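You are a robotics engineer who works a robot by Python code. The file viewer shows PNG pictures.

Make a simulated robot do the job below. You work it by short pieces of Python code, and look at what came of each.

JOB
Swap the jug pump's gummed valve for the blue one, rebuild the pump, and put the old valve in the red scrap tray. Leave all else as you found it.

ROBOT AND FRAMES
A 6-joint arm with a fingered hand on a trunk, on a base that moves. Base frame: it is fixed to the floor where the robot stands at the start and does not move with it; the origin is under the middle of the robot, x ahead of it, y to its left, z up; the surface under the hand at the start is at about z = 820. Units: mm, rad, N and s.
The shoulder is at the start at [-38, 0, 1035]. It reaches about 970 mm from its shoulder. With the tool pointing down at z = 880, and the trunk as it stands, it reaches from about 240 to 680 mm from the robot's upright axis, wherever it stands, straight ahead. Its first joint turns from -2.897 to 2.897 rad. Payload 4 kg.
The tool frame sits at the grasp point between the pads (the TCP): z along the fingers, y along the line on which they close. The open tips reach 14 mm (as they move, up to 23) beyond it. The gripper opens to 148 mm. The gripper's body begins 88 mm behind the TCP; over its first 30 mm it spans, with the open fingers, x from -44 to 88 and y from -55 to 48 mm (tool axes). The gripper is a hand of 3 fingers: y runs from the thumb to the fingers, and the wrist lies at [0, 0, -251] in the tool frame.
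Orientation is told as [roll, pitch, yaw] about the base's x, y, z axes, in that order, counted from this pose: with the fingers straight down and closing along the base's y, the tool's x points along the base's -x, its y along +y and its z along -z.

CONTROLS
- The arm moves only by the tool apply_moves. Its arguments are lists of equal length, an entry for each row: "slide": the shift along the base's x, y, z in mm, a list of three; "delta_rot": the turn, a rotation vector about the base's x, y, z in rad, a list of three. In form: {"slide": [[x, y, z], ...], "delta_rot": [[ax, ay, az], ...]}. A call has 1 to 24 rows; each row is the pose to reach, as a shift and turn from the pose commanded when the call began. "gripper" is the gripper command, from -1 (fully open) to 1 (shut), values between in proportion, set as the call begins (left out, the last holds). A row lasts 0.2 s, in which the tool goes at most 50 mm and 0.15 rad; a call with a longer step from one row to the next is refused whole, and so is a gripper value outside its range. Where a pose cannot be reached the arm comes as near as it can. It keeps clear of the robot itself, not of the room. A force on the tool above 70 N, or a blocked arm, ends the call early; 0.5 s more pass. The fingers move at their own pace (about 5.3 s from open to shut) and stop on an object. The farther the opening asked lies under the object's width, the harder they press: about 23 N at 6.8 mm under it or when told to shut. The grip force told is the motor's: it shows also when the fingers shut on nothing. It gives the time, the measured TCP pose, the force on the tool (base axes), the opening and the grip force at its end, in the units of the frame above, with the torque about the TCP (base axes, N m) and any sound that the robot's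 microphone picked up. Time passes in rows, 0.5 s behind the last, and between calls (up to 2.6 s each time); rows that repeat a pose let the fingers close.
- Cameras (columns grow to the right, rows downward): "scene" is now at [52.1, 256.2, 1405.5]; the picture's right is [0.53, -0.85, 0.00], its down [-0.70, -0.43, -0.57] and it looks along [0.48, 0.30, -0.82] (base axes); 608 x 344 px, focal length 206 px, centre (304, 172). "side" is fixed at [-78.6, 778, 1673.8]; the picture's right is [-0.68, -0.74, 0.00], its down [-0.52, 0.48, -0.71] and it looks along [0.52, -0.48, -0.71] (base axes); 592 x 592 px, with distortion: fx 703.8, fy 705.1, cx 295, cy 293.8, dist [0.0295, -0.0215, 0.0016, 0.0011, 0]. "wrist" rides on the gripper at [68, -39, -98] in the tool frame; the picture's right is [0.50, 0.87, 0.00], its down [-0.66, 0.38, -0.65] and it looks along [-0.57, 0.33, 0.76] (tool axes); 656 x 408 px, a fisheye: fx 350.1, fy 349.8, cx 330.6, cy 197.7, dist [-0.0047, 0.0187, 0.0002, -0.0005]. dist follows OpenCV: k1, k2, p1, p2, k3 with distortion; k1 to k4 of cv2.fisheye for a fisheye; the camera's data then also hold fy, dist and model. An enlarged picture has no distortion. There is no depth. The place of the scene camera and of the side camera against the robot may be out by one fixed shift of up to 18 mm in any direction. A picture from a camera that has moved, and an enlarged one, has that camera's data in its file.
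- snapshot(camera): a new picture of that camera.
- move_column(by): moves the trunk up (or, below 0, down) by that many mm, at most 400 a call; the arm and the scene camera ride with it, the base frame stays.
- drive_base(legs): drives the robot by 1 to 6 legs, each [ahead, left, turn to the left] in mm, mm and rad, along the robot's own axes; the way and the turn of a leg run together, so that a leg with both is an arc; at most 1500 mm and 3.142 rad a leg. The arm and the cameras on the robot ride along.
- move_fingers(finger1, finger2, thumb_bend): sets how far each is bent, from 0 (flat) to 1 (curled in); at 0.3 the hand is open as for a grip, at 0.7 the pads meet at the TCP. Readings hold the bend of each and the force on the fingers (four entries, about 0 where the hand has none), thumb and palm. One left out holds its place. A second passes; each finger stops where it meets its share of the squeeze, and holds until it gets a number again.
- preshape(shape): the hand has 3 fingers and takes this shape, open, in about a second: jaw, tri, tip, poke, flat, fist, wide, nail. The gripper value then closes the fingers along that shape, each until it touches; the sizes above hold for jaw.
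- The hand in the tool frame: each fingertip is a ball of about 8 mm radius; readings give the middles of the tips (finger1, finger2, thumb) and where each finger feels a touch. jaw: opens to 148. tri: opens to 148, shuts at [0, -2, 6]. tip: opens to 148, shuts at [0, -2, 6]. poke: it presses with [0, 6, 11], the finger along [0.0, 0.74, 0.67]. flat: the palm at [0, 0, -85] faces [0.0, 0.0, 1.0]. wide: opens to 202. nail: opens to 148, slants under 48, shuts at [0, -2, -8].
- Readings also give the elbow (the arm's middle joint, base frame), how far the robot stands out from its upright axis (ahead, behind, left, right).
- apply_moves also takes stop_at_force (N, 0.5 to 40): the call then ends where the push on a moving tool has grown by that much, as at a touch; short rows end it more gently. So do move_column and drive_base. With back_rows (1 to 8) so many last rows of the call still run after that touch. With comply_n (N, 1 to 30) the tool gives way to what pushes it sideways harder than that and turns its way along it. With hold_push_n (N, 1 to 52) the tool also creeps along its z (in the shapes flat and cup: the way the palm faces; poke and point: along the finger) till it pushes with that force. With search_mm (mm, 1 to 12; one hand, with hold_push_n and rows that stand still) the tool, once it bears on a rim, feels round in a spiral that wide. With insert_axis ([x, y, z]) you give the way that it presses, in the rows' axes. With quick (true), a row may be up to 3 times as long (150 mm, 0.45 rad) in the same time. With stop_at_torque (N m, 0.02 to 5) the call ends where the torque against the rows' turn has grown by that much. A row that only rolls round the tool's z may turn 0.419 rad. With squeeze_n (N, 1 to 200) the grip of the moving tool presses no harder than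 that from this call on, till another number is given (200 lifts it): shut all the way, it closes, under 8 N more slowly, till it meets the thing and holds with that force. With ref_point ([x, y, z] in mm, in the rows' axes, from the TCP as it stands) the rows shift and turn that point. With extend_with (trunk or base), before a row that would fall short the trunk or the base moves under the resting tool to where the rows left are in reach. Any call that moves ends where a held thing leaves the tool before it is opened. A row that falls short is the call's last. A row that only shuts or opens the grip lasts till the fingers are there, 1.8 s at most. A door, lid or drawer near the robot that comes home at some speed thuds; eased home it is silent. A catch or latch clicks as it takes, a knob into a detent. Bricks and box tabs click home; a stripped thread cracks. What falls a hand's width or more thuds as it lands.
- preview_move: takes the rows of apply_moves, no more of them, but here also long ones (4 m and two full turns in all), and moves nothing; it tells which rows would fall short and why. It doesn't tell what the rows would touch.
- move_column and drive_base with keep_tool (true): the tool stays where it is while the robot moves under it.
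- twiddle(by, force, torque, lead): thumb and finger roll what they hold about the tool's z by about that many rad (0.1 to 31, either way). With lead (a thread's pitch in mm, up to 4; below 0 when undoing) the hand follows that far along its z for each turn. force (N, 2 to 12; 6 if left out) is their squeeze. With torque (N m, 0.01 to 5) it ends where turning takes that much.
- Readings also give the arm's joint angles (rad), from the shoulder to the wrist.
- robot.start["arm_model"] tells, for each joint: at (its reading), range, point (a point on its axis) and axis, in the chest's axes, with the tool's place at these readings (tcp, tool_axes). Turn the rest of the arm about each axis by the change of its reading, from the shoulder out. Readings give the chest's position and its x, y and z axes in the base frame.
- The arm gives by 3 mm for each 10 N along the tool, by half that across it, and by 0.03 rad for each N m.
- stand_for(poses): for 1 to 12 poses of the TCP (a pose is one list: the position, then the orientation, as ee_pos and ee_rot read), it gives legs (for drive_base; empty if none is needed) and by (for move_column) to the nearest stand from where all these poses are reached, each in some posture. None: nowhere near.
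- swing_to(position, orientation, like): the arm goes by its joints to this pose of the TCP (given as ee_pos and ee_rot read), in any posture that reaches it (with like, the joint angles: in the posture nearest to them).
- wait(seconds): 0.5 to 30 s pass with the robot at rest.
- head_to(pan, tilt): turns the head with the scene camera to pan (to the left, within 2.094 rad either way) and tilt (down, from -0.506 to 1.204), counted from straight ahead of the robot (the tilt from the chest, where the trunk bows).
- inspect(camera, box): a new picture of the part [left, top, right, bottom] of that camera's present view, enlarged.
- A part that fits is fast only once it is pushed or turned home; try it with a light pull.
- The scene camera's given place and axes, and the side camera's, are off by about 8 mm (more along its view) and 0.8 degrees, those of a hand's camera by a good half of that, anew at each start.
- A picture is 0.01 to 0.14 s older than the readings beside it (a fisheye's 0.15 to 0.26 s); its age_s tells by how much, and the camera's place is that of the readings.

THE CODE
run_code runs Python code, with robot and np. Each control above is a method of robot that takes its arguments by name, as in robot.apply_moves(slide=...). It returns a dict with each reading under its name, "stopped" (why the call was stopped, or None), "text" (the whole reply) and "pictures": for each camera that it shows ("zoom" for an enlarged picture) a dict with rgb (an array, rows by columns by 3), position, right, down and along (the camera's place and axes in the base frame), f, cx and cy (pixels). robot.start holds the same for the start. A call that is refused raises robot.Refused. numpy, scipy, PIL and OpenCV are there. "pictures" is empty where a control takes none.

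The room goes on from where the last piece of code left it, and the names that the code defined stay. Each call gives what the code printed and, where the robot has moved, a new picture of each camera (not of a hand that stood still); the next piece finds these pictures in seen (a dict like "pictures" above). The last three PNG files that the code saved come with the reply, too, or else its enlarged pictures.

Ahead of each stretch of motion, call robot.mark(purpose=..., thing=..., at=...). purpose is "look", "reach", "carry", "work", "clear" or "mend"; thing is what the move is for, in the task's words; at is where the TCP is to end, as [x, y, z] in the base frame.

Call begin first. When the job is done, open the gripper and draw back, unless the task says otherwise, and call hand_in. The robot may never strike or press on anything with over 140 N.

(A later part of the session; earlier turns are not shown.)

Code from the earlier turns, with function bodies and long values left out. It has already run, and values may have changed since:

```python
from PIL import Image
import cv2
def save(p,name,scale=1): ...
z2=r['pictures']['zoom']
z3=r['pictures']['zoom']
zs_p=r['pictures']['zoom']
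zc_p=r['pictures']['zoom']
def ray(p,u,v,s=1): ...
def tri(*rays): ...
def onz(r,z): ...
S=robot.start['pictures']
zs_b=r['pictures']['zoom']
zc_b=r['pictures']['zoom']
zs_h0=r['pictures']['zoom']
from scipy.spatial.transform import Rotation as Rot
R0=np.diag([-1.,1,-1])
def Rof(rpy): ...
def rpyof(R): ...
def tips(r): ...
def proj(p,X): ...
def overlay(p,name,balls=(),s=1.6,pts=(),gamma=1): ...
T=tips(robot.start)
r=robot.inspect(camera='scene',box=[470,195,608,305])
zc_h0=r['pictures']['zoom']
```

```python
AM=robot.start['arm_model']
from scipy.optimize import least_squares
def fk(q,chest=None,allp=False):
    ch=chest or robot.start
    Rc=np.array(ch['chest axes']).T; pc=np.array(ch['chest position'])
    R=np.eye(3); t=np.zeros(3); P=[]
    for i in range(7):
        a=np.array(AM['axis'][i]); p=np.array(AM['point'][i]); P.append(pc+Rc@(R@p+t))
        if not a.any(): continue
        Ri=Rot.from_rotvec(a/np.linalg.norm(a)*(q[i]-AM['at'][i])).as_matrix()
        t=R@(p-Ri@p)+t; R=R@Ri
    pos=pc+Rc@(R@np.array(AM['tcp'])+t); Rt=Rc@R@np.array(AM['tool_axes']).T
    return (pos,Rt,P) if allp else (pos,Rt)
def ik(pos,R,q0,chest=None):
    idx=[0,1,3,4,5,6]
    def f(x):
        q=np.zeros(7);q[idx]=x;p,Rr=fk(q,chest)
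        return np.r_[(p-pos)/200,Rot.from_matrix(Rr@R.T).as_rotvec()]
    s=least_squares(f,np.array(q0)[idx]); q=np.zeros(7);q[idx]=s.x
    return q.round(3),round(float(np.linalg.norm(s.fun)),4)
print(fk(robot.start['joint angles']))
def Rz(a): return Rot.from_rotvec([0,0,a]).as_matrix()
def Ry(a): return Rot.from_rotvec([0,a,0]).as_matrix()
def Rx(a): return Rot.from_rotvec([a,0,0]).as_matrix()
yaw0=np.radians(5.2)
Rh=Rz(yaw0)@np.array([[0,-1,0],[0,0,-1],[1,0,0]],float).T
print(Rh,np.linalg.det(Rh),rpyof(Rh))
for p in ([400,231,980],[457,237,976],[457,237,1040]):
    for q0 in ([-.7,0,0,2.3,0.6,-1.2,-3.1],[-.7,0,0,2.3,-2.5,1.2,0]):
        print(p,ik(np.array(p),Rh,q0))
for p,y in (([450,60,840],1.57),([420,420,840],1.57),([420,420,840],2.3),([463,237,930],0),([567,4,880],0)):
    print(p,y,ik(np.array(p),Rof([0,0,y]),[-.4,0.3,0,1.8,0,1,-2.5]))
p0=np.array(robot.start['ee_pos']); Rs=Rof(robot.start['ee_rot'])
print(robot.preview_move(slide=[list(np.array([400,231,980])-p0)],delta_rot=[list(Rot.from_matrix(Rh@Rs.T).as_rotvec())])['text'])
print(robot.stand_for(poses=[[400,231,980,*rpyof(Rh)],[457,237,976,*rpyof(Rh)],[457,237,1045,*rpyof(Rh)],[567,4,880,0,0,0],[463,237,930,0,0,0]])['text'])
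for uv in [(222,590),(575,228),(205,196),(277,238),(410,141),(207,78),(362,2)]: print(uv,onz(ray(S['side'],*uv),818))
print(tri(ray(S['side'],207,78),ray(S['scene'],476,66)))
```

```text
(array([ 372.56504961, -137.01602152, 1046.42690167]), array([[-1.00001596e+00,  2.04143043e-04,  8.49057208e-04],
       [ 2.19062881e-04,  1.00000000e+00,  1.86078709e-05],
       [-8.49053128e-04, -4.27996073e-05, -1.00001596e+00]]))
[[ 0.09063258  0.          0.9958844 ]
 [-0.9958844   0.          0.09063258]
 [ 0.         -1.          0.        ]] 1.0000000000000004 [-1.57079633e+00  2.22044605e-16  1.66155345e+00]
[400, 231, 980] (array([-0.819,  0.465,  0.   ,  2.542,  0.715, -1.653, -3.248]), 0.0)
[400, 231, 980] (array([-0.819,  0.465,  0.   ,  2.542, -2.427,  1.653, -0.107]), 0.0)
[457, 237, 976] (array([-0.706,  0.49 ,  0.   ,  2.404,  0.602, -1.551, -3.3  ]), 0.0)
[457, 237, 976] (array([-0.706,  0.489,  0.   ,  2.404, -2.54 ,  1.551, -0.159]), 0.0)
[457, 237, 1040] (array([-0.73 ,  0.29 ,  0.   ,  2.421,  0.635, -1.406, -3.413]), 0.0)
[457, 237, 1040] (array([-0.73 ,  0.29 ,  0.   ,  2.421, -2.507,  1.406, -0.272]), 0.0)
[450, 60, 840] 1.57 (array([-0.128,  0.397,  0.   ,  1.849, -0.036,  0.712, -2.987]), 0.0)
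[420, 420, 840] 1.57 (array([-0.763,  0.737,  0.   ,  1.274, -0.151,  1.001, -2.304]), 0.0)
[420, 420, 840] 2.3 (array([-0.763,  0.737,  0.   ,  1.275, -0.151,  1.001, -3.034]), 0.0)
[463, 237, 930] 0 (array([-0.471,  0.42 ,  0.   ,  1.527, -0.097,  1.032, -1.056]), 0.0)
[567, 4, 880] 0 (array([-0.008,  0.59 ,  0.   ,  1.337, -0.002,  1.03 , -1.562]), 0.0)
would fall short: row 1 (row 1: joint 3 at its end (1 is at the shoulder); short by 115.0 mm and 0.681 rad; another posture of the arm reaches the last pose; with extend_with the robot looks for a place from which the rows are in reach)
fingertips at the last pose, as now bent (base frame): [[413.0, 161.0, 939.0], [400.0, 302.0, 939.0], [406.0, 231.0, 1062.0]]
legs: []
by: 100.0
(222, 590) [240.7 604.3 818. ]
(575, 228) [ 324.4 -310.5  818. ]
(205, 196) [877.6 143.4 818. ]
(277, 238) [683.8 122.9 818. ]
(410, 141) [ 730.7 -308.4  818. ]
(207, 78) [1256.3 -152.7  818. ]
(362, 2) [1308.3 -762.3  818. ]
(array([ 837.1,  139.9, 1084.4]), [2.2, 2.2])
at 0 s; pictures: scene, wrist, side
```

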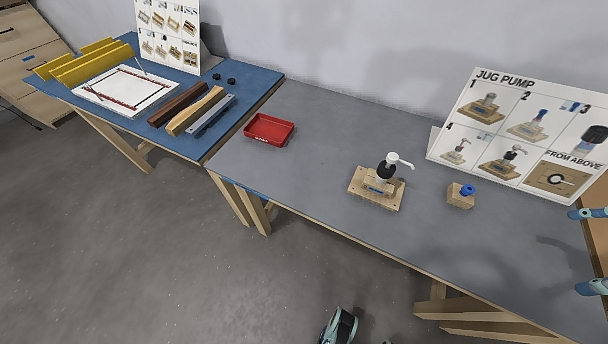

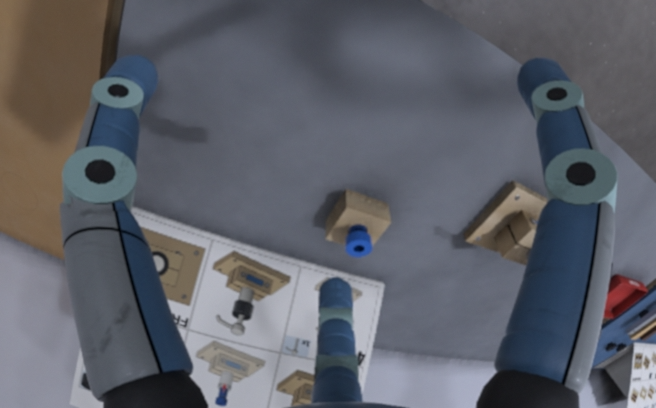

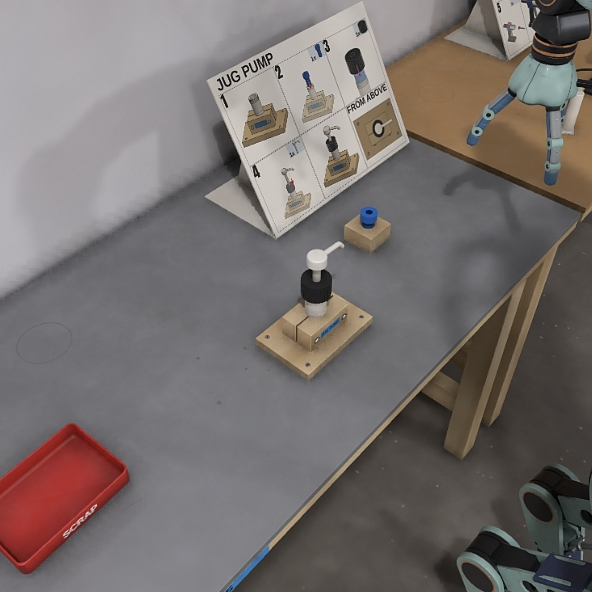

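```python
from scipy.interpolate import CubicSpline
from scipy.spatial.transform import Slerp
cmd={'p':np.array(robot.start['ee_pos'],float),'R':Rof([0,0,0])}
def plan(wps,vmax=45,wmax=0.135,blend=0.35,n=None,ramp=3):
    """wps: list of (pos,R); corners are rounded; returns list of (pos,R) rows"""
    P=[cmd['p']]+[np.array(w[0],float) for w in wps]; Rs=[cmd['R']]
    for w in wps: Rs.append(Rs[-1] if w[1] is None else w[1])
    d=[max(np.linalg.norm(P[i+1]-P[i])/vmax,Rot.from_matrix(Rs[i+1]@Rs[i].T).magnitude()/wmax,1e-3) for i in range(len(wps))]
    s=np.r_[0,np.cumsum(d)]; N=1200; ss=np.linspace(0,s[-1],N)
    sl=Slerp(s,Rot.from_matrix(np.array(Rs))); P=np.array(P)
    lin=lambda t: np.array([np.interp(t,s,P[:,k]) for k in range(3)]).T
    X=lin(ss); Q=sl(ss).as_matrix()
    for i in range(1,len(s)-1):
        b=blend*min(d[i-1],d[i]); m=np.where(abs(ss-s[i])<b)[0]
        if not len(m): continue
        u=((ss[m]-s[i]+b)/(2*b))[:,None]
        X[m]=(1-u)**2*lin(s[i]-b)+2*u*(1-u)*P[i]+u**2*lin(s[i]+b)
        ra=Rot.from_matrix(sl(s[i]-b).as_matrix()@Rs[i].T).as_rotvec(); rb=Rot.from_matrix(sl(s[i]+b).as_matrix()@Rs[i].T).as_rotvec()
        Q[m]=Rot.from_rotvec((1-u)**2*ra+u**2*rb).as_matrix()@Rs[i]
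    dd=np.maximum(np.linalg.norm(np.diff(X,axis=0),axis=1)/vmax,Rot.from_matrix(Q[1:]@Q[:-1].transpose(0,2,1)).magnitude()/wmax)
    L=np.r_[0,np.cumsum(dd)]
    k=n or 1
    while True:
        w=np.array([min(1,(i+1)/(ramp+.0),(k-i)/(ramp+.0)) for i in range(k)])
        if n or w.sum()>=L[-1]: break
        k+=1
    idx=np.minimum(np.searchsorted(L,np.cumsum(w)/w.sum()*L[-1]),N-1); idx[-1]=N-1
    return [(X[i],Q[i]) for i in idx]
def rel(rows): return dict(slide=[[float(v) for v in p-cmd['p']] for p,R in rows],delta_rot=[[float(v) for v in Rot.from_matrix(R@cmd['R'].T).as_rotvec()] for p,R in rows])
last=robot.start; log=[]
def brief(r):
    for k in ('stopped','t','ee_pos','ee_rot','ft_force','ft_torque','grip_width','grasp_force','finger forces','fingertips','joint angles'): print(k,r.get(k),end='; ')
    print()
def sync(r=None):
    r=r or last; cmd['p']=np.array(r['ee_pos'],float); cmd['R']=Rof(r['ee_rot'])
def run(rows,full=True,**kw):
    global last
    for i in range(0,len(rows),24):
        part=rows[i:i+24]; r=robot.apply_moves(**rel(part),**kw); last=r; log.append(r)
        if r['stopped'] or 'hold_push_n' in kw or 'comply_n' in kw: sync(r)
        else: cmd['p'],cmd['R']=np.array(part[-1][0],float),part[-1][1]
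        if r['stopped']: break
    if full: print(r['text'])
    else: brief(r)
    return r
def gw(w): return float(1-w/74)
def show(rows):
    q=last['joint angles']
    for p,R in rows:
        q,e=ik(p,R,q,last); print(p.round(0),R[:,2].round(2),q,e)
Rmid=Rz(-0.25)@Ry(0.75)@Rz(-yaw0)@Rh@Rz(0.75)
rows=plan([([425,40,1040],Slerp([0,1],Rot.from_matrix([cmd['R'],Rh]))(0.5).as_matrix()),([400,205,1010],Slerp([0,1],Rot.from_matrix([cmd['R'],Rh]))(0.9).as_matrix()),([402,231,972],Rh)])
print(len(rows)); show(rows)
print(robot.preview_move(**rel(rows))['text'])
```

```text
18
[ 374. -129. 1046.] [ 0.03 -0.02 -1.  ] [ 0.336 -0.031  0.     1.839  0.052  1.126 -1.949] 0.0
[ 379. -114. 1045.] [ 0.08 -0.07 -0.99] [ 0.275 -0.073  0.     1.893  0.005  1.045 -1.921] 0.0
[ 385.  -92. 1045.] [ 0.17 -0.13 -0.98] [ 0.178 -0.128  0.     1.971 -0.085  0.927 -1.858] 0.0
[ 392.  -70. 1044.] [ 0.26 -0.18 -0.95] [ 0.075 -0.173  0.     2.045 -0.21   0.818 -1.76 ] 0.0
[ 399.  -48. 1043.] [ 0.35 -0.23 -0.91] [-0.032 -0.205  0.     2.113 -0.377  0.724 -1.621] 0.0
[ 405.  -26. 1042.] [ 0.44 -0.26 -0.86] [-0.138 -0.223  0.     2.176 -0.593  0.654 -1.436] 0.0
[ 412.   -4. 1041.] [ 0.53 -0.28 -0.8 ] [-0.241 -0.227  0.     2.234 -0.85   0.616 -1.213] 0.0
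[ 417.   19. 1040.] [ 0.61 -0.29 -0.73] [-0.341 -0.219  0.     2.29  -1.127  0.617 -0.969] 0.0
[ 419.   42. 1038.] [ 0.69 -0.29 -0.66] [-0.437 -0.198  0.     2.347 -1.392  0.66  -0.738] 0.0
[ 419.   67. 1035.] [ 0.76 -0.28 -0.58] [-0.529 -0.163  0.     2.401 -1.618  0.74  -0.544] 0.0
[ 417.   92. 1031.] [ 0.83 -0.26 -0.5 ] [-0.615 -0.113  0.     2.451 -1.796  0.848 -0.395] 0.0
[ 413.  118. 1026.] [ 0.88 -0.22 -0.41] [-0.693 -0.047  0.     2.493 -1.934  0.973 -0.286] 0.0
[ 409.  143. 1021.] [ 0.93 -0.17 -0.33] [-0.758  0.033  0.     2.523 -2.043  1.104 -0.211] 0.0
[ 405.  169. 1017.] [ 0.96 -0.12 -0.24] [-0.808  0.122  0.     2.541 -2.133  1.236 -0.165] 0.0
[ 402.  195. 1012.] [ 0.99 -0.06 -0.16] [-0.844  0.216  0.     2.547 -2.214  1.366 -0.142] 0.0
[401. 215. 995.] [ 1.    0.01 -0.07] [-0.841  0.344  0.     2.548 -2.32   1.511 -0.109] 0.0
[402. 226. 980.] [ 1.    0.07 -0.02] [-0.821  0.445  0.     2.54  -2.398  1.617 -0.094] 0.0
[402. 231. 972.] [1.   0.09 0.  ] [-0.81   0.493  0.     2.533 -2.434  1.667 -0.093] 0.0
every row is in reach
fingertips at the last pose, as now bent (base frame): [[415.0, 161.0, 931.0], [402.0, 302.0, 931.0], [408.0, 231.0, 1054.0]]
at 0 s; pictures: scene, wrist, side
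```

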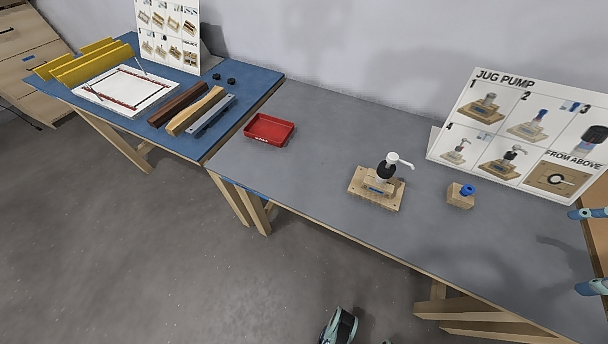

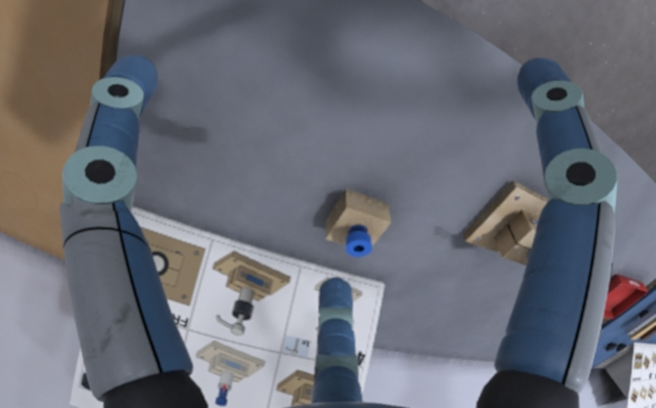

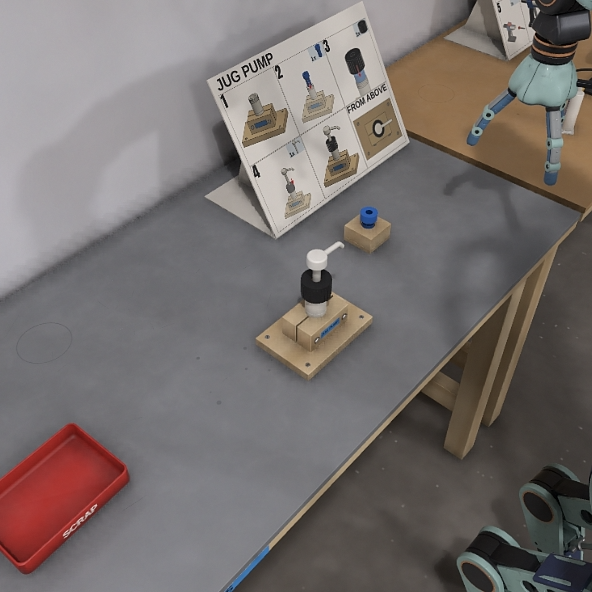

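```python
zw_b0=robot.inspect(camera='wrist',box=[280,175,440,275])['pictures']['zoom']
zw_p0=robot.inspect(camera='wrist',box=[430,170,590,270])['pictures']['zoom']
zw_all0=robot.inspect(camera='wrist',box=[40,20,620,380])['pictures']['zoom']
robot.mark(purpose='reach',thing='pump head',at=[402,231,972])
r=run(rows,gripper=gw(66)); r_pre=r
zs1=robot.inspect(camera='side',box=[285,205,415,335])['pictures']['zoom']
zc1=robot.inspect(camera='scene',box=[335,135,475,214])['pictures']['zoom']
w1=robot.snapshot(camera='wrist')['pictures']['wrist']
T=tips(r); print(T)
overlay(zs1,'a.png',[(t,8) for t in T]); overlay(zc1,'b.png',[(t,8) for t in T],2); overlay(w1,'c.png',[(t,8) for t in T],2)
```

```text
t: 4.0
ee_pos: [403.8, 229.3, 972.7]
ee_rot: [-1.568, -0.004, 1.66]
ft_force: [-0.6, 0.2, -0.4]
ft_torque: [0.02, 0.02, 0.01]
grip_width: 66.6
grasp_force: 0.0
shape: jaw
bend: [0.52, 0.52, 0.52]
finger forces: [0.1, 0.1, 0.1, 0.0, 0.0, 0.0]
fingertips: [[36.1, 20.6, 5.9], [-36.4, 21.5, 6.3], [-0.1, -41.0, 6.3]]
joint angles: [-0.806, 0.485, 0.0, 2.534, -2.436, 1.658, -0.094]
elbow: [158.7, 150.0, 1315.2]
joints allow a turn about the tool's z of: [2.967, -2.793]
trunk travel left (down, up): [-186.0, 131.0]
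robot x, y, heading: [-0.1, -0.4, 0.001]
stands out: [424.0, 311.0, 388.0, 260.0]
chest position: [-67.4, -0.4, 1040.7]
chest axes: [[0.983, 0.0, -0.1838], [0.0, 1.0, -0.0001], [0.1838, 0.0001, 0.983]]
head pan, tilt: [0.553, 0.965]
[[ 412.8277547   193.94642939  951.93934755]
 [ 406.76469389  266.19659091  951.32823897]
 [ 410.19481517  229.80777444 1013.68229501]]
at 4 s; pictures: scene, wrist, side, a.png, b.png, c.png
```

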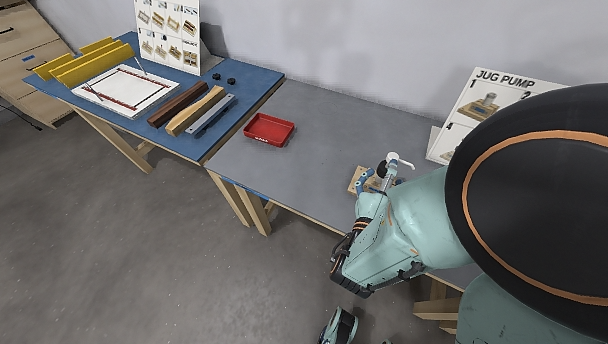

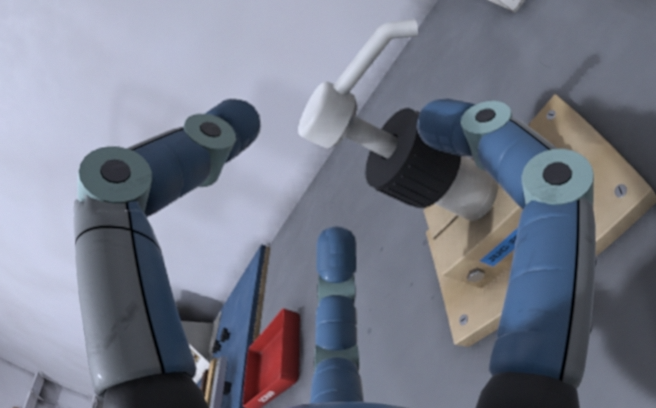

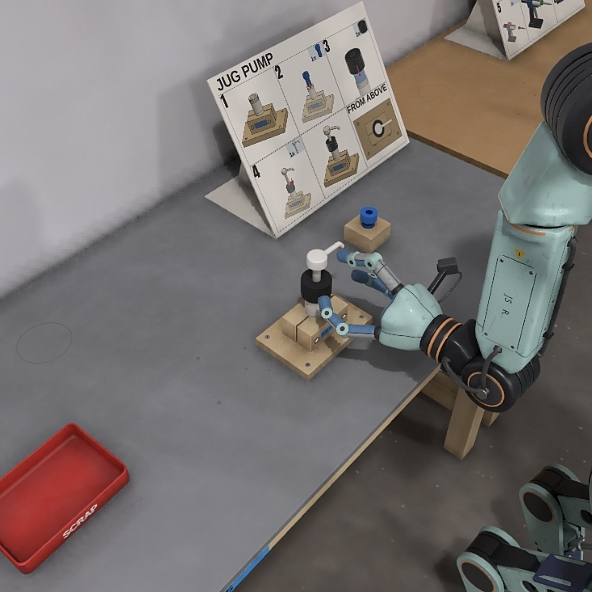

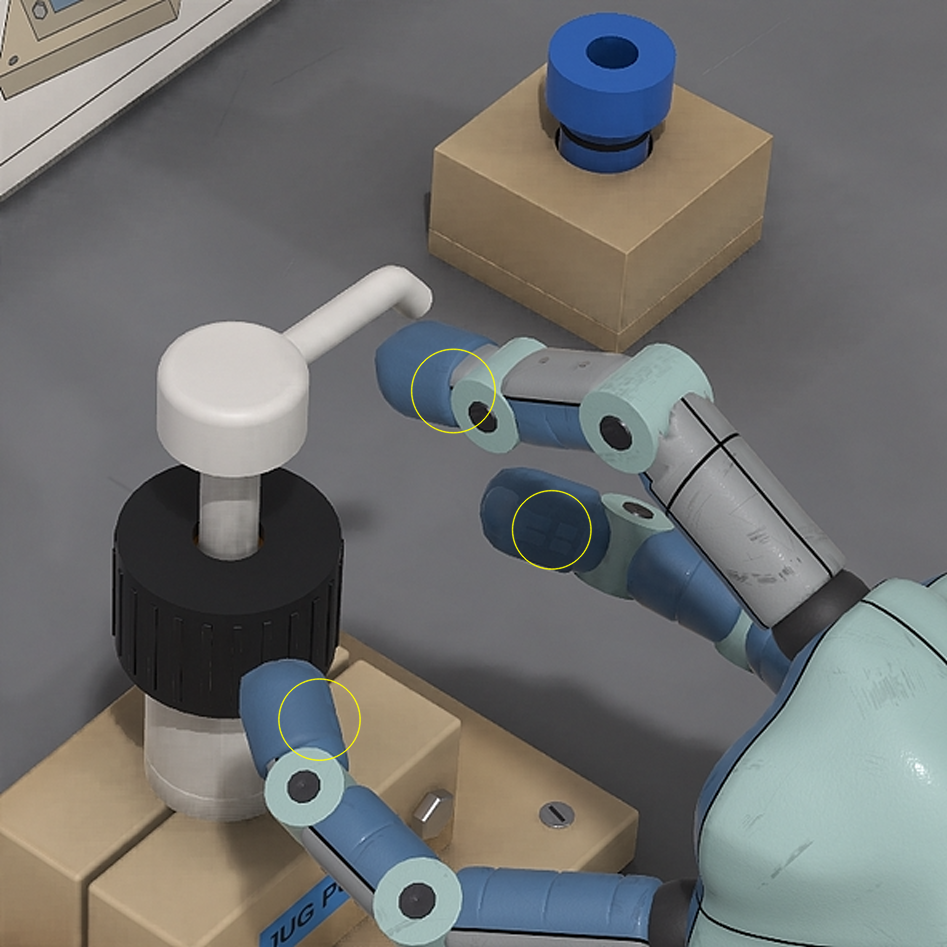

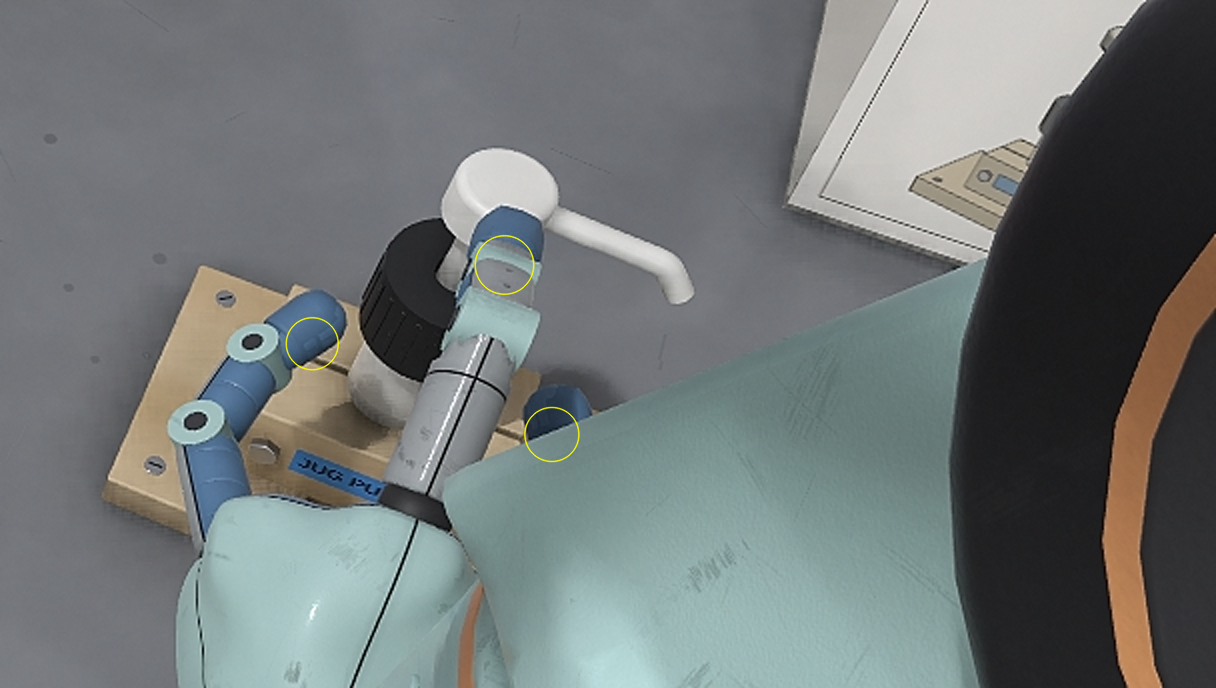

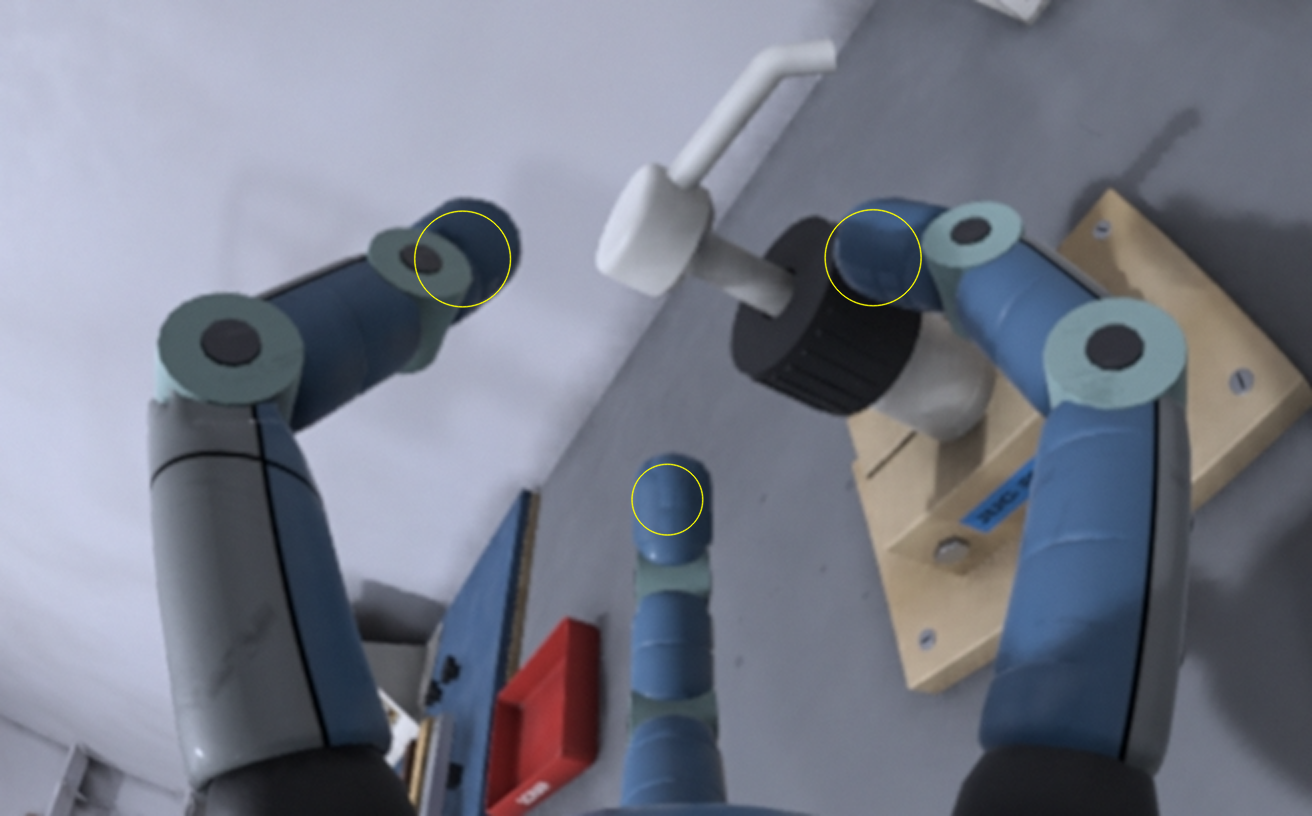

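```python
EK={'f1':np.array([.866,.5,0]),'f2':np.array([-.866,.5,0]),'th':np.array([0,-1.,0])}
def refine(p,u,v,s,rad=30):
    g=cv2.resize(np.asarray(p['rgb']).astype(np.uint8),None,fx=s,fy=s,interpolation=cv2.INTER_CUBIC)[...,1].astype(float)
    x0,y0=max(0,u-rad),max(0,v-rad); c=g[y0:v+rad+1,x0:u+rad+1]
    th=(np.median(g[v-3:v+4,u-3:u+4])+np.percentile(c,80))/2
    n,lab=cv2.connectedComponents(cv2.morphologyEx((c<th).astype(np.uint8),cv2.MORPH_CLOSE,np.ones((3,3))))
    l=lab[v-y0,u-x0]
    if l==0: return u,v
    yy,xx=np.nonzero(lab==l); uu,vv=xx.mean()+x0,yy.mean()+y0
    return (uu,vv) if np.hypot(uu-u,vv-v)<3 else (u,v)
poses={0:robot.start,1:r_pre}
OB=[] # (cam, pic, pose, kind, id, u, v, s, sigma_px)
def adddots(cam,p,pose,s,lst,sig):
    for f,j,u,v in lst:
        uu,vv=refine(p,u,v,s,45 if cam=='wrist' else 26); OB.append((cam,p,pose,'dot',(f,j),uu,vv,s,sig))
def addpts(cam,p,pose,s,lst,sig):
    for n,u,v in lst: OB.append((cam,p,pose,'pt',n,u,v,s,sig))
adddots('side',zs_h0,0,1.6,[('f2','m',303,466),('f2','d',232,570),('f1','m',677,645),('f1','d',668,788),('th','m',768,409)],1.2)
adddots('scene',zc_h0,0,2,[('f2','d',1071,111),('f1','d',1135,536)],1.2)
adddots('wrist',S['wrist'],0,2,[('th','m',200,343),('th','d',236,181),('f1','m',1161,347),('f1','d',1113,188)],1.2)
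adddots('side',zs1,1,1.6,[('th','m',616,433),('th','d',482,416),('f1','d',638,510),('f2','d',303,786),('f2','m',416,901)],1.2)
adddots('scene',zc1,1,2,[('f2','d',252,341),('f2','m',196,421)],1.2)
adddots('wrist',w1,1,2,[('th','m',231,342),('th','d',420,259),('f1','m',1114,346),('f1','d',971,230)],1.2)
addpts('side',z3,0,1,[('A',100,442),('B',227,528),('C',394,380)],0.7)
addpts('scene',zc_p,0,2,[('A',250,255),('B',172,439),('C',575,602),('D',631,397),('head',561,130),('cap',509,229),('noz',755,248)],1.5)
addpts('side',zs_p,0,1.6,[('C',855,811),('head',430,226),('cap',424,447),('noz',672,140)],2)
addpts('wrist',w1,1,2,[('B',927,638),('C',1241,380),('D',1101,229),('noz',834,55)],1.2)
addpts('wrist',S['wrist'],0,2,[('C',1034,396),('blue',718,496)],1.2)
addpts('side',zs_b,0,1.6,[('blue',469,307),('k1',236,433),('k2',489,570),('k3',681,416),('k2b',476,707)],1.5)
addpts('scene',zc_b,0,2,[('blue',694,273),('k1',501,195),('k2',483,376),('k3',749,474),('k2b',408,437)],1.5)
def corr(cam,p,x,pose=None,dp=None):
    q=dict(p); A=np.array([p['right'],p['down'],p['along']],float).T
    U,_,V=np.linalg.svd(A); A=U@V
    pos=np.array(p['position'])+A@x[:3]; A=A@Rot.from_rotvec(x[3:]).as_matrix()
    if cam=='wrist' and dp is not None:
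        c=np.array(poses[pose]['ee_pos']); dR=Rot.from_rotvec(dp[3:]).as_matrix(); pos=c+dp[:3]+dR@(pos-c); A=dR@A
    q['position']=pos; q['right'],q['down'],q['along']=A.T
    return q
SOL={}
def bundle(verbose=True):
    var={}
    for c in ('side','scene','wrist'): var[c]=np.zeros(6)
    for k in poses: var[('pose',k)]=np.zeros(6)
    var['w']=np.array([10.,9])
    for o in OB:
        if o[3]=='dot': var.setdefault((o[2],o[4][1]),np.array([60.,-35]) if o[4][1]=='m' else np.array([55.,-5]))
        elif o[4] not in var: var[o[4]]=tri(*[ray(a[1],a[5],a[6],a[7]) for a in OB if a[4]==o[4]])[0]
    for k in var:
        if k in SOL: var[k]=SOL[k]
    keys=list(var); off=np.cumsum([0]+[len(var[k]) for k in keys])
    def un(x): return {k:x[off[i]:off[i+1]] for i,k in enumerate(keys)}
    def f(x):
        v=un(x); res=[]; cache={}
        for cam,p,pose,kind,n,u,vv,s,sig in OB:
            dp=v[('pose',pose)]
            if id(p) not in cache: cache[id(p)]=corr(cam,p,v[cam],pose,dp)
            q=cache[id(p)]
            if kind=='dot':
                R=Rot.from_rotvec(dp[3:]).as_matrix()@Rof(poses[pose]['ee_rot']); c=np.array(poses[pose]['ee_pos'])+dp[:3]
                e=EK[n[0]]; t=np.cross([0,0,1],e); a=v[(pose,n[1])]
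                X=c+R@(e*a[0]+[0,0,a[1]]); X=X+R@t*np.sign((q['position']-X)@(R@t))*v['w'][int(n[1]=='d')]
            else: X=v[n]
            res+=list(((proj(q,X)[0]+.5)*s-.5-[u,vv])/sig)
        for c,a,b in (('side',12,.012),('scene',12,.012),('wrist',3,.006)): res+=list(v[c]/[a,a,a,b,b,b])
        for k in poses: res+=list(v[('pose',k)]/[.4,.4,.4,.0015,.0015,.0015])
        res+=[(v[k][2]-v['A'][2])/.2 for k in 'BCD']+list((v['head']-v['cap'])[:2]/.7)+list(((v['A']+v['B']+v['C']+v['D'])/4-v['cap'])[:2]/.5)
        return np.array(res)
    s=least_squares(f,np.concatenate([var[k] for k in keys]),x_scale='jac',loss='soft_l1',f_scale=2,max_nfev=30)
    SOL.update(un(s.x)); sd=un(np.sqrt(np.diag(np.linalg.inv(s.jac.T@s.jac))))
    print('rms',np.sqrt(np.mean(s.fun**2)))
    if verbose:
        for k in keys: print(k,SOL[k].round(4 if len(SOL[k])==6 else 1),sd[k][:3].round(1))
    for i,o in enumerate(OB):
        if np.abs(s.fun[2*i:2*i+2]).max()>2: print('big',o[0],o[2],o[4],s.fun[2*i:2*i+2].round(1))
np.set_printoptions(suppress=True,linewidth=150)
bundle()
```

```text
rms 3.9992288283765793
side [ 0.8736 -3.2679 12.7005 -0.0065  0.0058 -0.0005] [3.1 2.1 3.2]
scene [ 2.5165  6.1877 -3.5083 -0.0028 -0.0086 -0.0039] [1.5 1.7 1.5]
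wrist [-0.9876  0.1495 -1.3297 -0.0063 -0.003  -0.0005] [0.3 0.5 0.7]
('pose', 0) [ 0.2104 -0.0775 -0.186  -0.0006 -0.0003 -0.0009] [0.4 0.4 0.4]
('pose', 1) [-0.2133  0.0925  0.1934  0.0005 -0.0001 -0.0003] [0.4 0.4 0.4]
w [9.  8.7] [0.2 0.2]
(0, 'm') [ 66.4 -47.8] [0.2 0.7]
(0, 'd') [ 78.2 -16.2] [0.2 0.7]
(1, 'm') [ 62.3 -44. ] [0.2 0.7]
(1, 'd') [ 54.3 -12. ] [0.4 0.7]
A [490.  304.5 835.3] [1.  0.8 0.8]
B [407.1 295.5 835.2] [0.8 0.7 0.8]
C [419.7 165.  835.4] [0.7 0.5 0.8]
D [503.2 173.9 835.3] [1.  0.6 0.8]
head [455.2 235.4 987. ] [0.8 0.6 0.8]
cap [455.2 234.9 941.2] [0.8 0.6 0.8]
noz [461.1 176.8 965.4] [0.8 0.5 0.6]
blue [557.7   3.8 880.8] [1.1 0.6 1. ]
k1 [584.   36.5 852.8] [1.5 1.  1.4]
k2 [524.7  30.9 853.6] [1.3 0.9 1.4]
k3 [530.6 -28.6 853.3] [1.4 1.1 1.5]
k2b [524.6  30.6 819.7] [1.3 1.  1.5]
big wrist 0 ('th', 'd') [3.4 0.6]
big side 1 ('th', 'd') [ -5.7 -26.7]
big side 1 ('f1', 'd') [2.5 0.5]
big side 1 ('f2', 'd') [ 6.1 -1.4]
big wrist 1 ('th', 'm') [5.4 1.6]
big wrist 1 ('th', 'd') [-30.  -20.2]
big wrist 1 ('f1', 'd') [-4.2  4.7]
big scene 0 noz [-0.6  3.6]
big wrist 1 noz [-0.7 -3.7]
at 4 s; pictures: none, as the robot has not moved
```

```python
OB=[(o[:4]+((o[4][0],o[4][1]+'t'),)+o[5:]) if o[3]=='dot' and o[4][0]=='th' else o for o in OB]
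OB=[o[:8]+(6,) if o[4]=='noz' else o for o in OB]
bundle()
def cc(cam,p): return corr(cam,p,SOL[cam])
def circ(c,r,n=36,R=np.eye(3)): a=np.linspace(0,2*np.pi,n,endpoint=False); return list(np.array(c)+(np.c_[np.cos(a),np.sin(a),0*a]*r)@R.T)
ax=SOL['cap'][:2]
M=circ([*ax,987],12)+circ([*ax,971],15)+circ([*ax,941],23.5)+circ([*ax,941],6)+circ([*ax,910],23.5)
T=tips(r_pre)
zw1=robot.inspect(camera='wrist',box=[190,10,530,290])['pictures']['zoom']
overlay(cc('side',zs1),'a.png',[(t,8) for t in T],pts=M); overlay(cc('scene',zc_p),'b.png',[],2,pts=M); overlay(cc('wrist',zw1),'c.png',[(t,8) for t in T],2,pts=M)
print(robot.preview_move(slide=[[0,0,0]],delta_rot=[[0,0,0]])['text'],T)
```

```text
rms 0.4701110312975679
side [ 6.0572 -3.3111  8.1366 -0.0067  0.0005 -0.0006] [3.  2.4 3. ]
scene [ 3.1681  8.0924 -5.7377  0.0003 -0.0112 -0.0058] [1.5 1.7 1.4]
wrist [-0.9116  0.6037 -1.9516 -0.0058 -0.006   0.0007] [0.4 0.5 0.6]
('pose', 0) [ 0.1304 -0.0359 -0.0886 -0.0002 -0.0003 -0.    ] [0.4 0.4 0.4]
('pose', 1) [-0.125   0.0552  0.0919  0.0002  0.0001 -0.001 ] [0.4 0.4 0.4]
w [8.9 8.2] [0.2 0.2]
(0, 'm') [ 66.4 -48.4] [0.2 0.7]
(0, 'd') [ 78.  -16.3] [0.2 0.6]
(0, 'mt') [ 66.7 -48.2] [0.4 0.7]
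(0, 'dt') [ 79.  -17.3] [0.5 0.8]
(1, 'mt') [ 63.3 -44.8] [0.4 0.7]
(1, 'dt') [ 48.1 -14.9] [0.3 0.7]
(1, 'd') [ 55.4 -11. ] [0.2 0.6]
(1, 'm') [ 62.  -44.6] [0.2 0.7]
A [490.3 305.3 834.9] [0.9 0.8 0.8]
B [407.  296.2 834.8] [0.8 0.7 0.8]
C [419.9 165.4 835. ] [0.7 0.5 0.8]
D [503.6 174.3 834.9] [1.  0.6 0.8]
head [455.1 235.6 987.3] [0.8 0.6 0.8]
cap [455.3 235.3 941.3] [0.8 0.5 0.7]
noz [461.2 176.9 965.7] [1.5 1.  1.4]
blue [559.1   3.9 880.3] [1.1 0.6 1. ]
k1 [585.5  36.8 852.3] [1.5 0.9 1.4]
k2 [525.9  31.  853. ] [1.2 0.9 1.4]
k3 [532.  -28.7 852.5] [1.4 1.  1.5]
k2b [525.9  30.7 818.9] [1.3 0.9 1.5]
every row is in reach
fingertips at the last pose, as now bent (base frame): [[412.0, 196.0, 951.0], [405.0, 267.0, 951.0], [408.0, 231.0, 1013.0]] [[ 412.8277547   193.94642939  951.93934755]
 [ 406.76469389  266.19659091  951.32823897]
 [ 410.19481517  229.80777444 1013.68229501]]
at 4 s; pictures: scene, wrist, side, a.png, b.png, c.png
```

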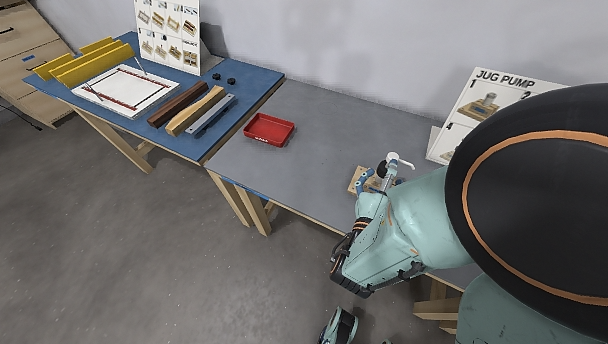

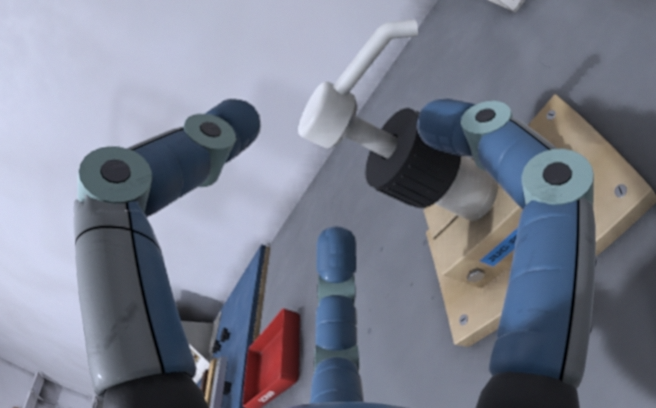

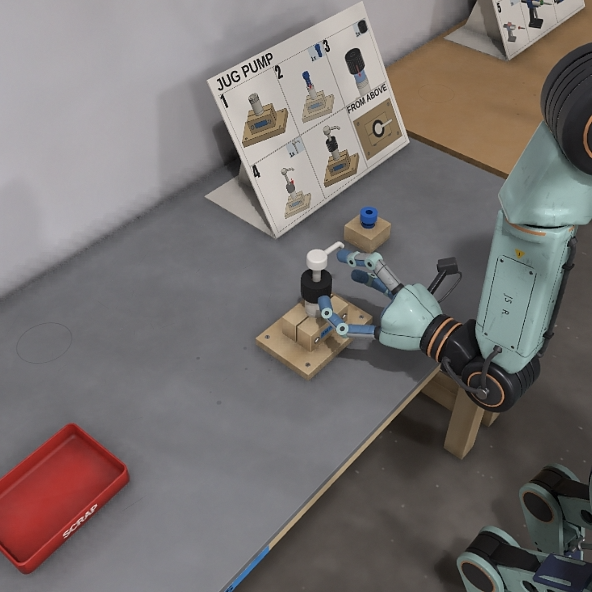

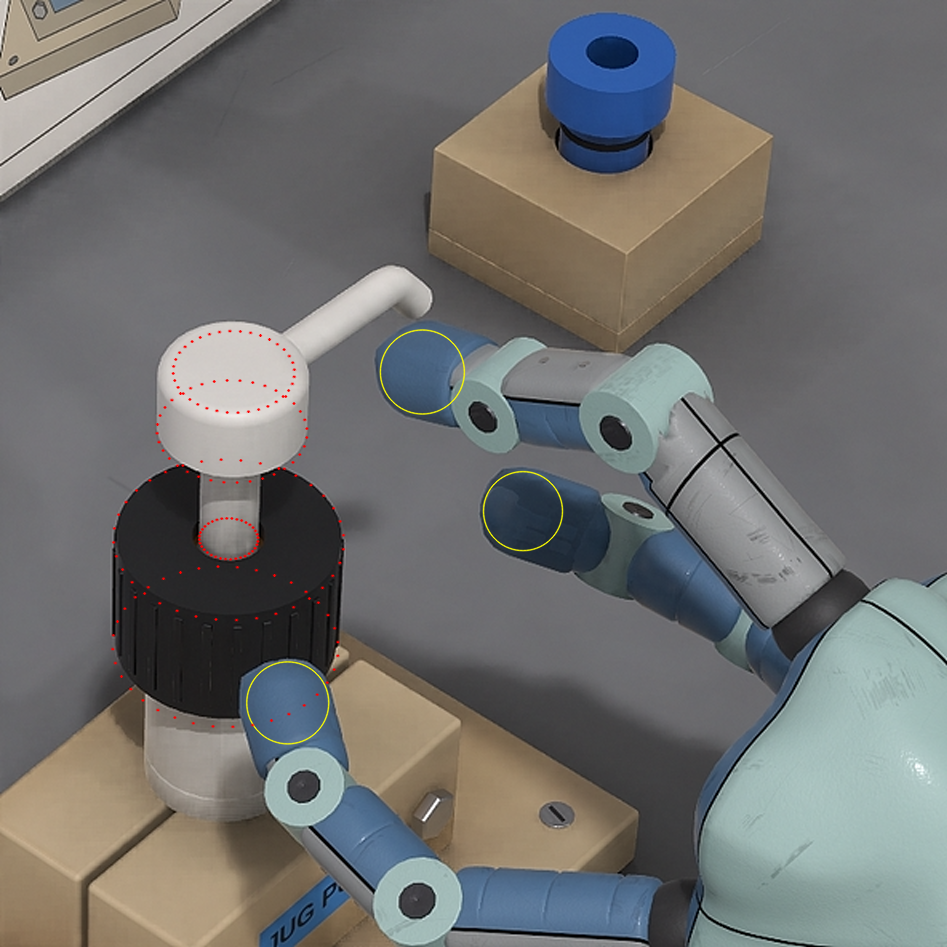

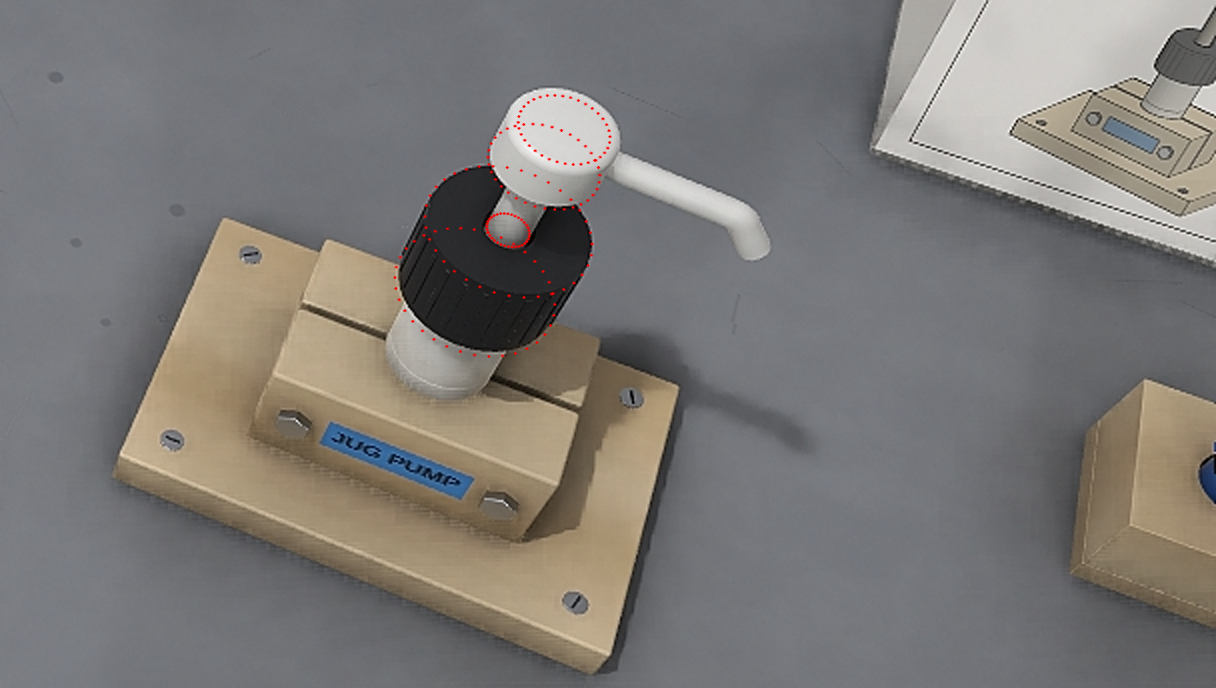

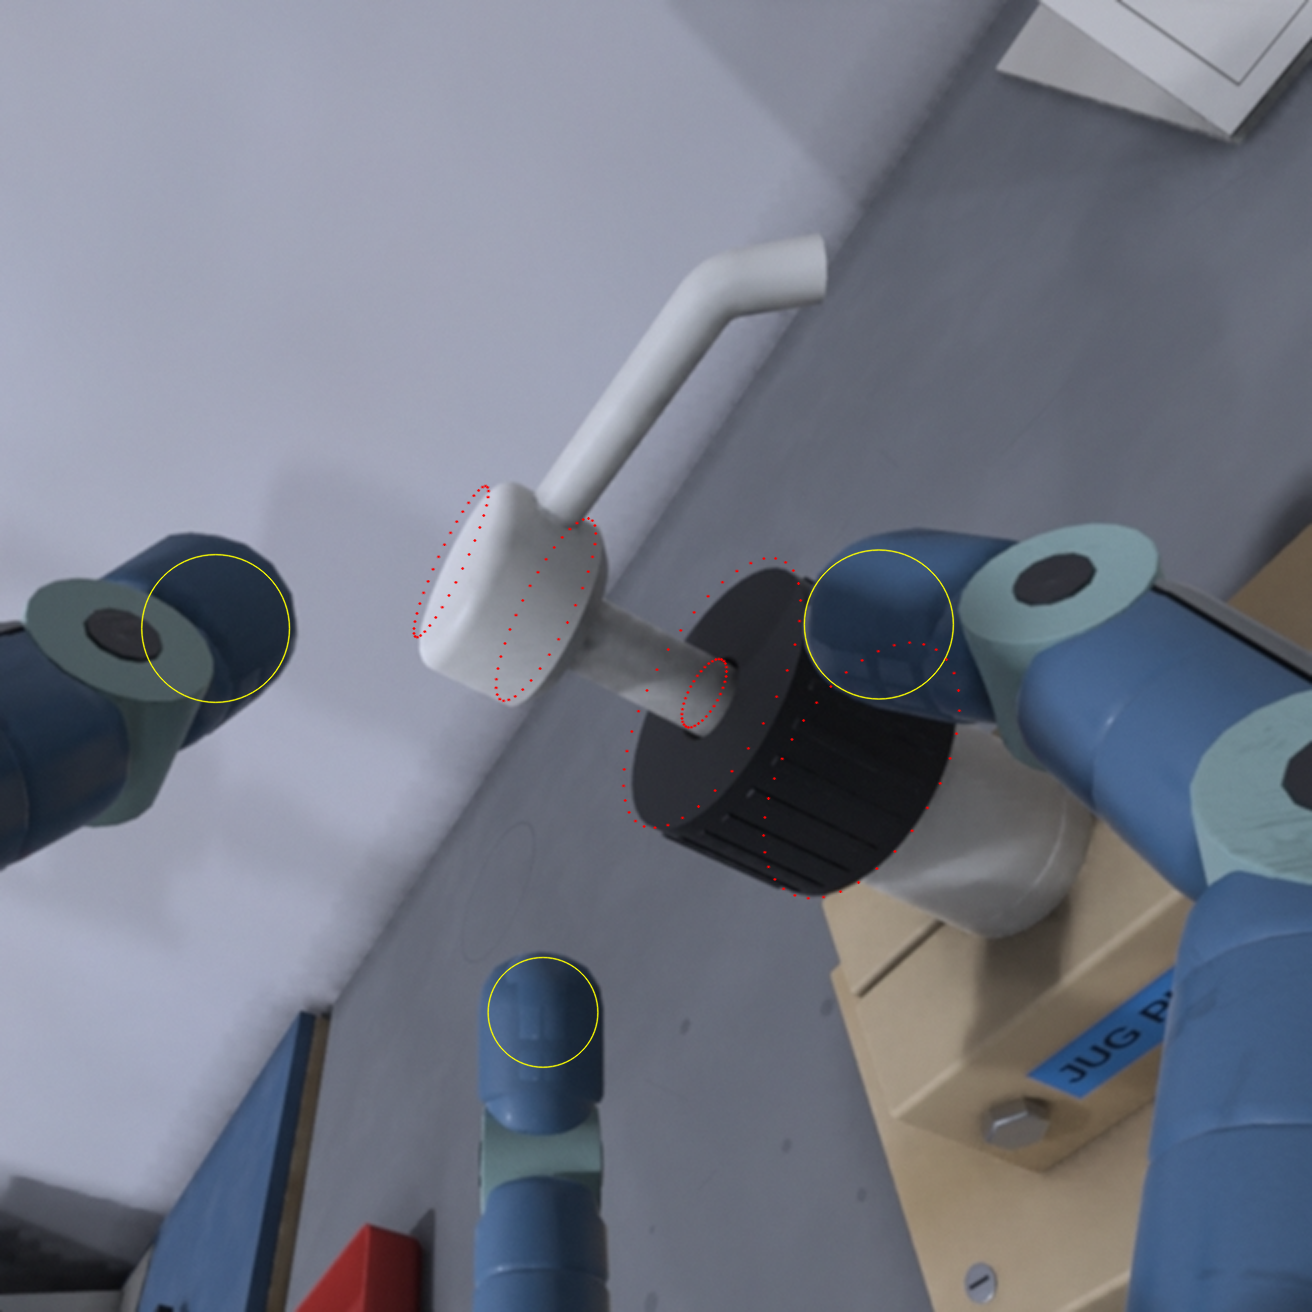

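```python
print(zw1['position'],w1['position'],zw1['along'],w1['along'],zw1['f'])
addpts('wrist',zw1,1,2,[('cap',714,700),('head',461,568),('B',980,1282)],1.8)
bundle()
ax=SOL['cap'][:2]; zt=SOL['head'][2]; zc=SOL['cap'][2]
M=circ([*ax,zt],12)+circ([*ax,zt-16],15)+circ([*ax,zc],23.3)+circ([*ax,zc],6)+circ([*ax,zc-30],23.3)
overlay(corr('wrist',zw1,SOL['wrist'],1,SOL[('pose',1)]),'c.png',[(t,8) for t in T],2,pts=M)
```

```text
[ 312.4  153.  1013. ] [ 312.4  153.  1013. ] [ 0.7025  0.6314 -0.3283] [ 0.7025  0.6314 -0.3283] 549.9
rms 0.6487873731931219
side [ 5.9379 -4.4977  7.1289 -0.008   0.0005 -0.001 ] [3.  2.3 3. ]
scene [ 2.984   7.6128 -5.5216 -0.0009 -0.0108 -0.0056] [1.5 1.7 1.5]
wrist [-1.016   0.7697 -2.3087 -0.0029 -0.0071  0.0028] [0.4 0.5 0.6]
('pose', 0) [ 0.1587 -0.0382 -0.111   0.0001 -0.0003  0.0003] [0.4 0.4 0.4]
('pose', 1) [-0.1538  0.0571  0.1126 -0.0005 -0.0003 -0.0016] [0.4 0.4 0.4]
w [8.9 8.2] [0.2 0.2]
(0, 'm') [ 66.4 -48.6] [0.2 0.7]
(0, 'd') [ 78.  -16.3] [0.2 0.7]
(0, 'mt') [ 67.1 -48.3] [0.4 0.7]
(0, 'dt') [ 79.6 -17.1] [0.4 0.8]
(1, 'mt') [ 63.7 -44.9] [0.4 0.7]
(1, 'dt') [ 48.4 -14.8] [0.3 0.7]
(1, 'd') [ 55.5 -11. ] [0.2 0.6]
(1, 'm') [ 62.  -44.7] [0.2 0.7]
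A [490.4 305.3 834.4] [0.9 0.8 0.7]
B [407.1 296.3 834.4] [0.7 0.7 0.7]
C [420.  165.3 834.5] [0.7 0.5 0.8]
D [504.  174.  834.5] [1.  0.6 0.8]
head [455.8 235.2 985.7] [0.7 0.5 0.5]
cap [455.7 235.  939.8] [0.7 0.5 0.6]
noz [461.2 176.8 965.6] [1.5 1.  1.4]
blue [559.5   3.4 879.4] [1.1 0.6 1. ]
k1 [586.   36.3 851.3] [1.4 0.9 1.4]
k2 [526.2  30.6 852.1] [1.2 0.9 1.3]
k3 [532.5 -29.2 851.6] [1.4 1.  1.5]
k2b [526.3  30.3 818. ] [1.3 0.9 1.5]
big side 0 head [-0.3  3.4]
big wrist 1 cap [-1.2 -2.5]
at 4 s; pictures: c.png
```

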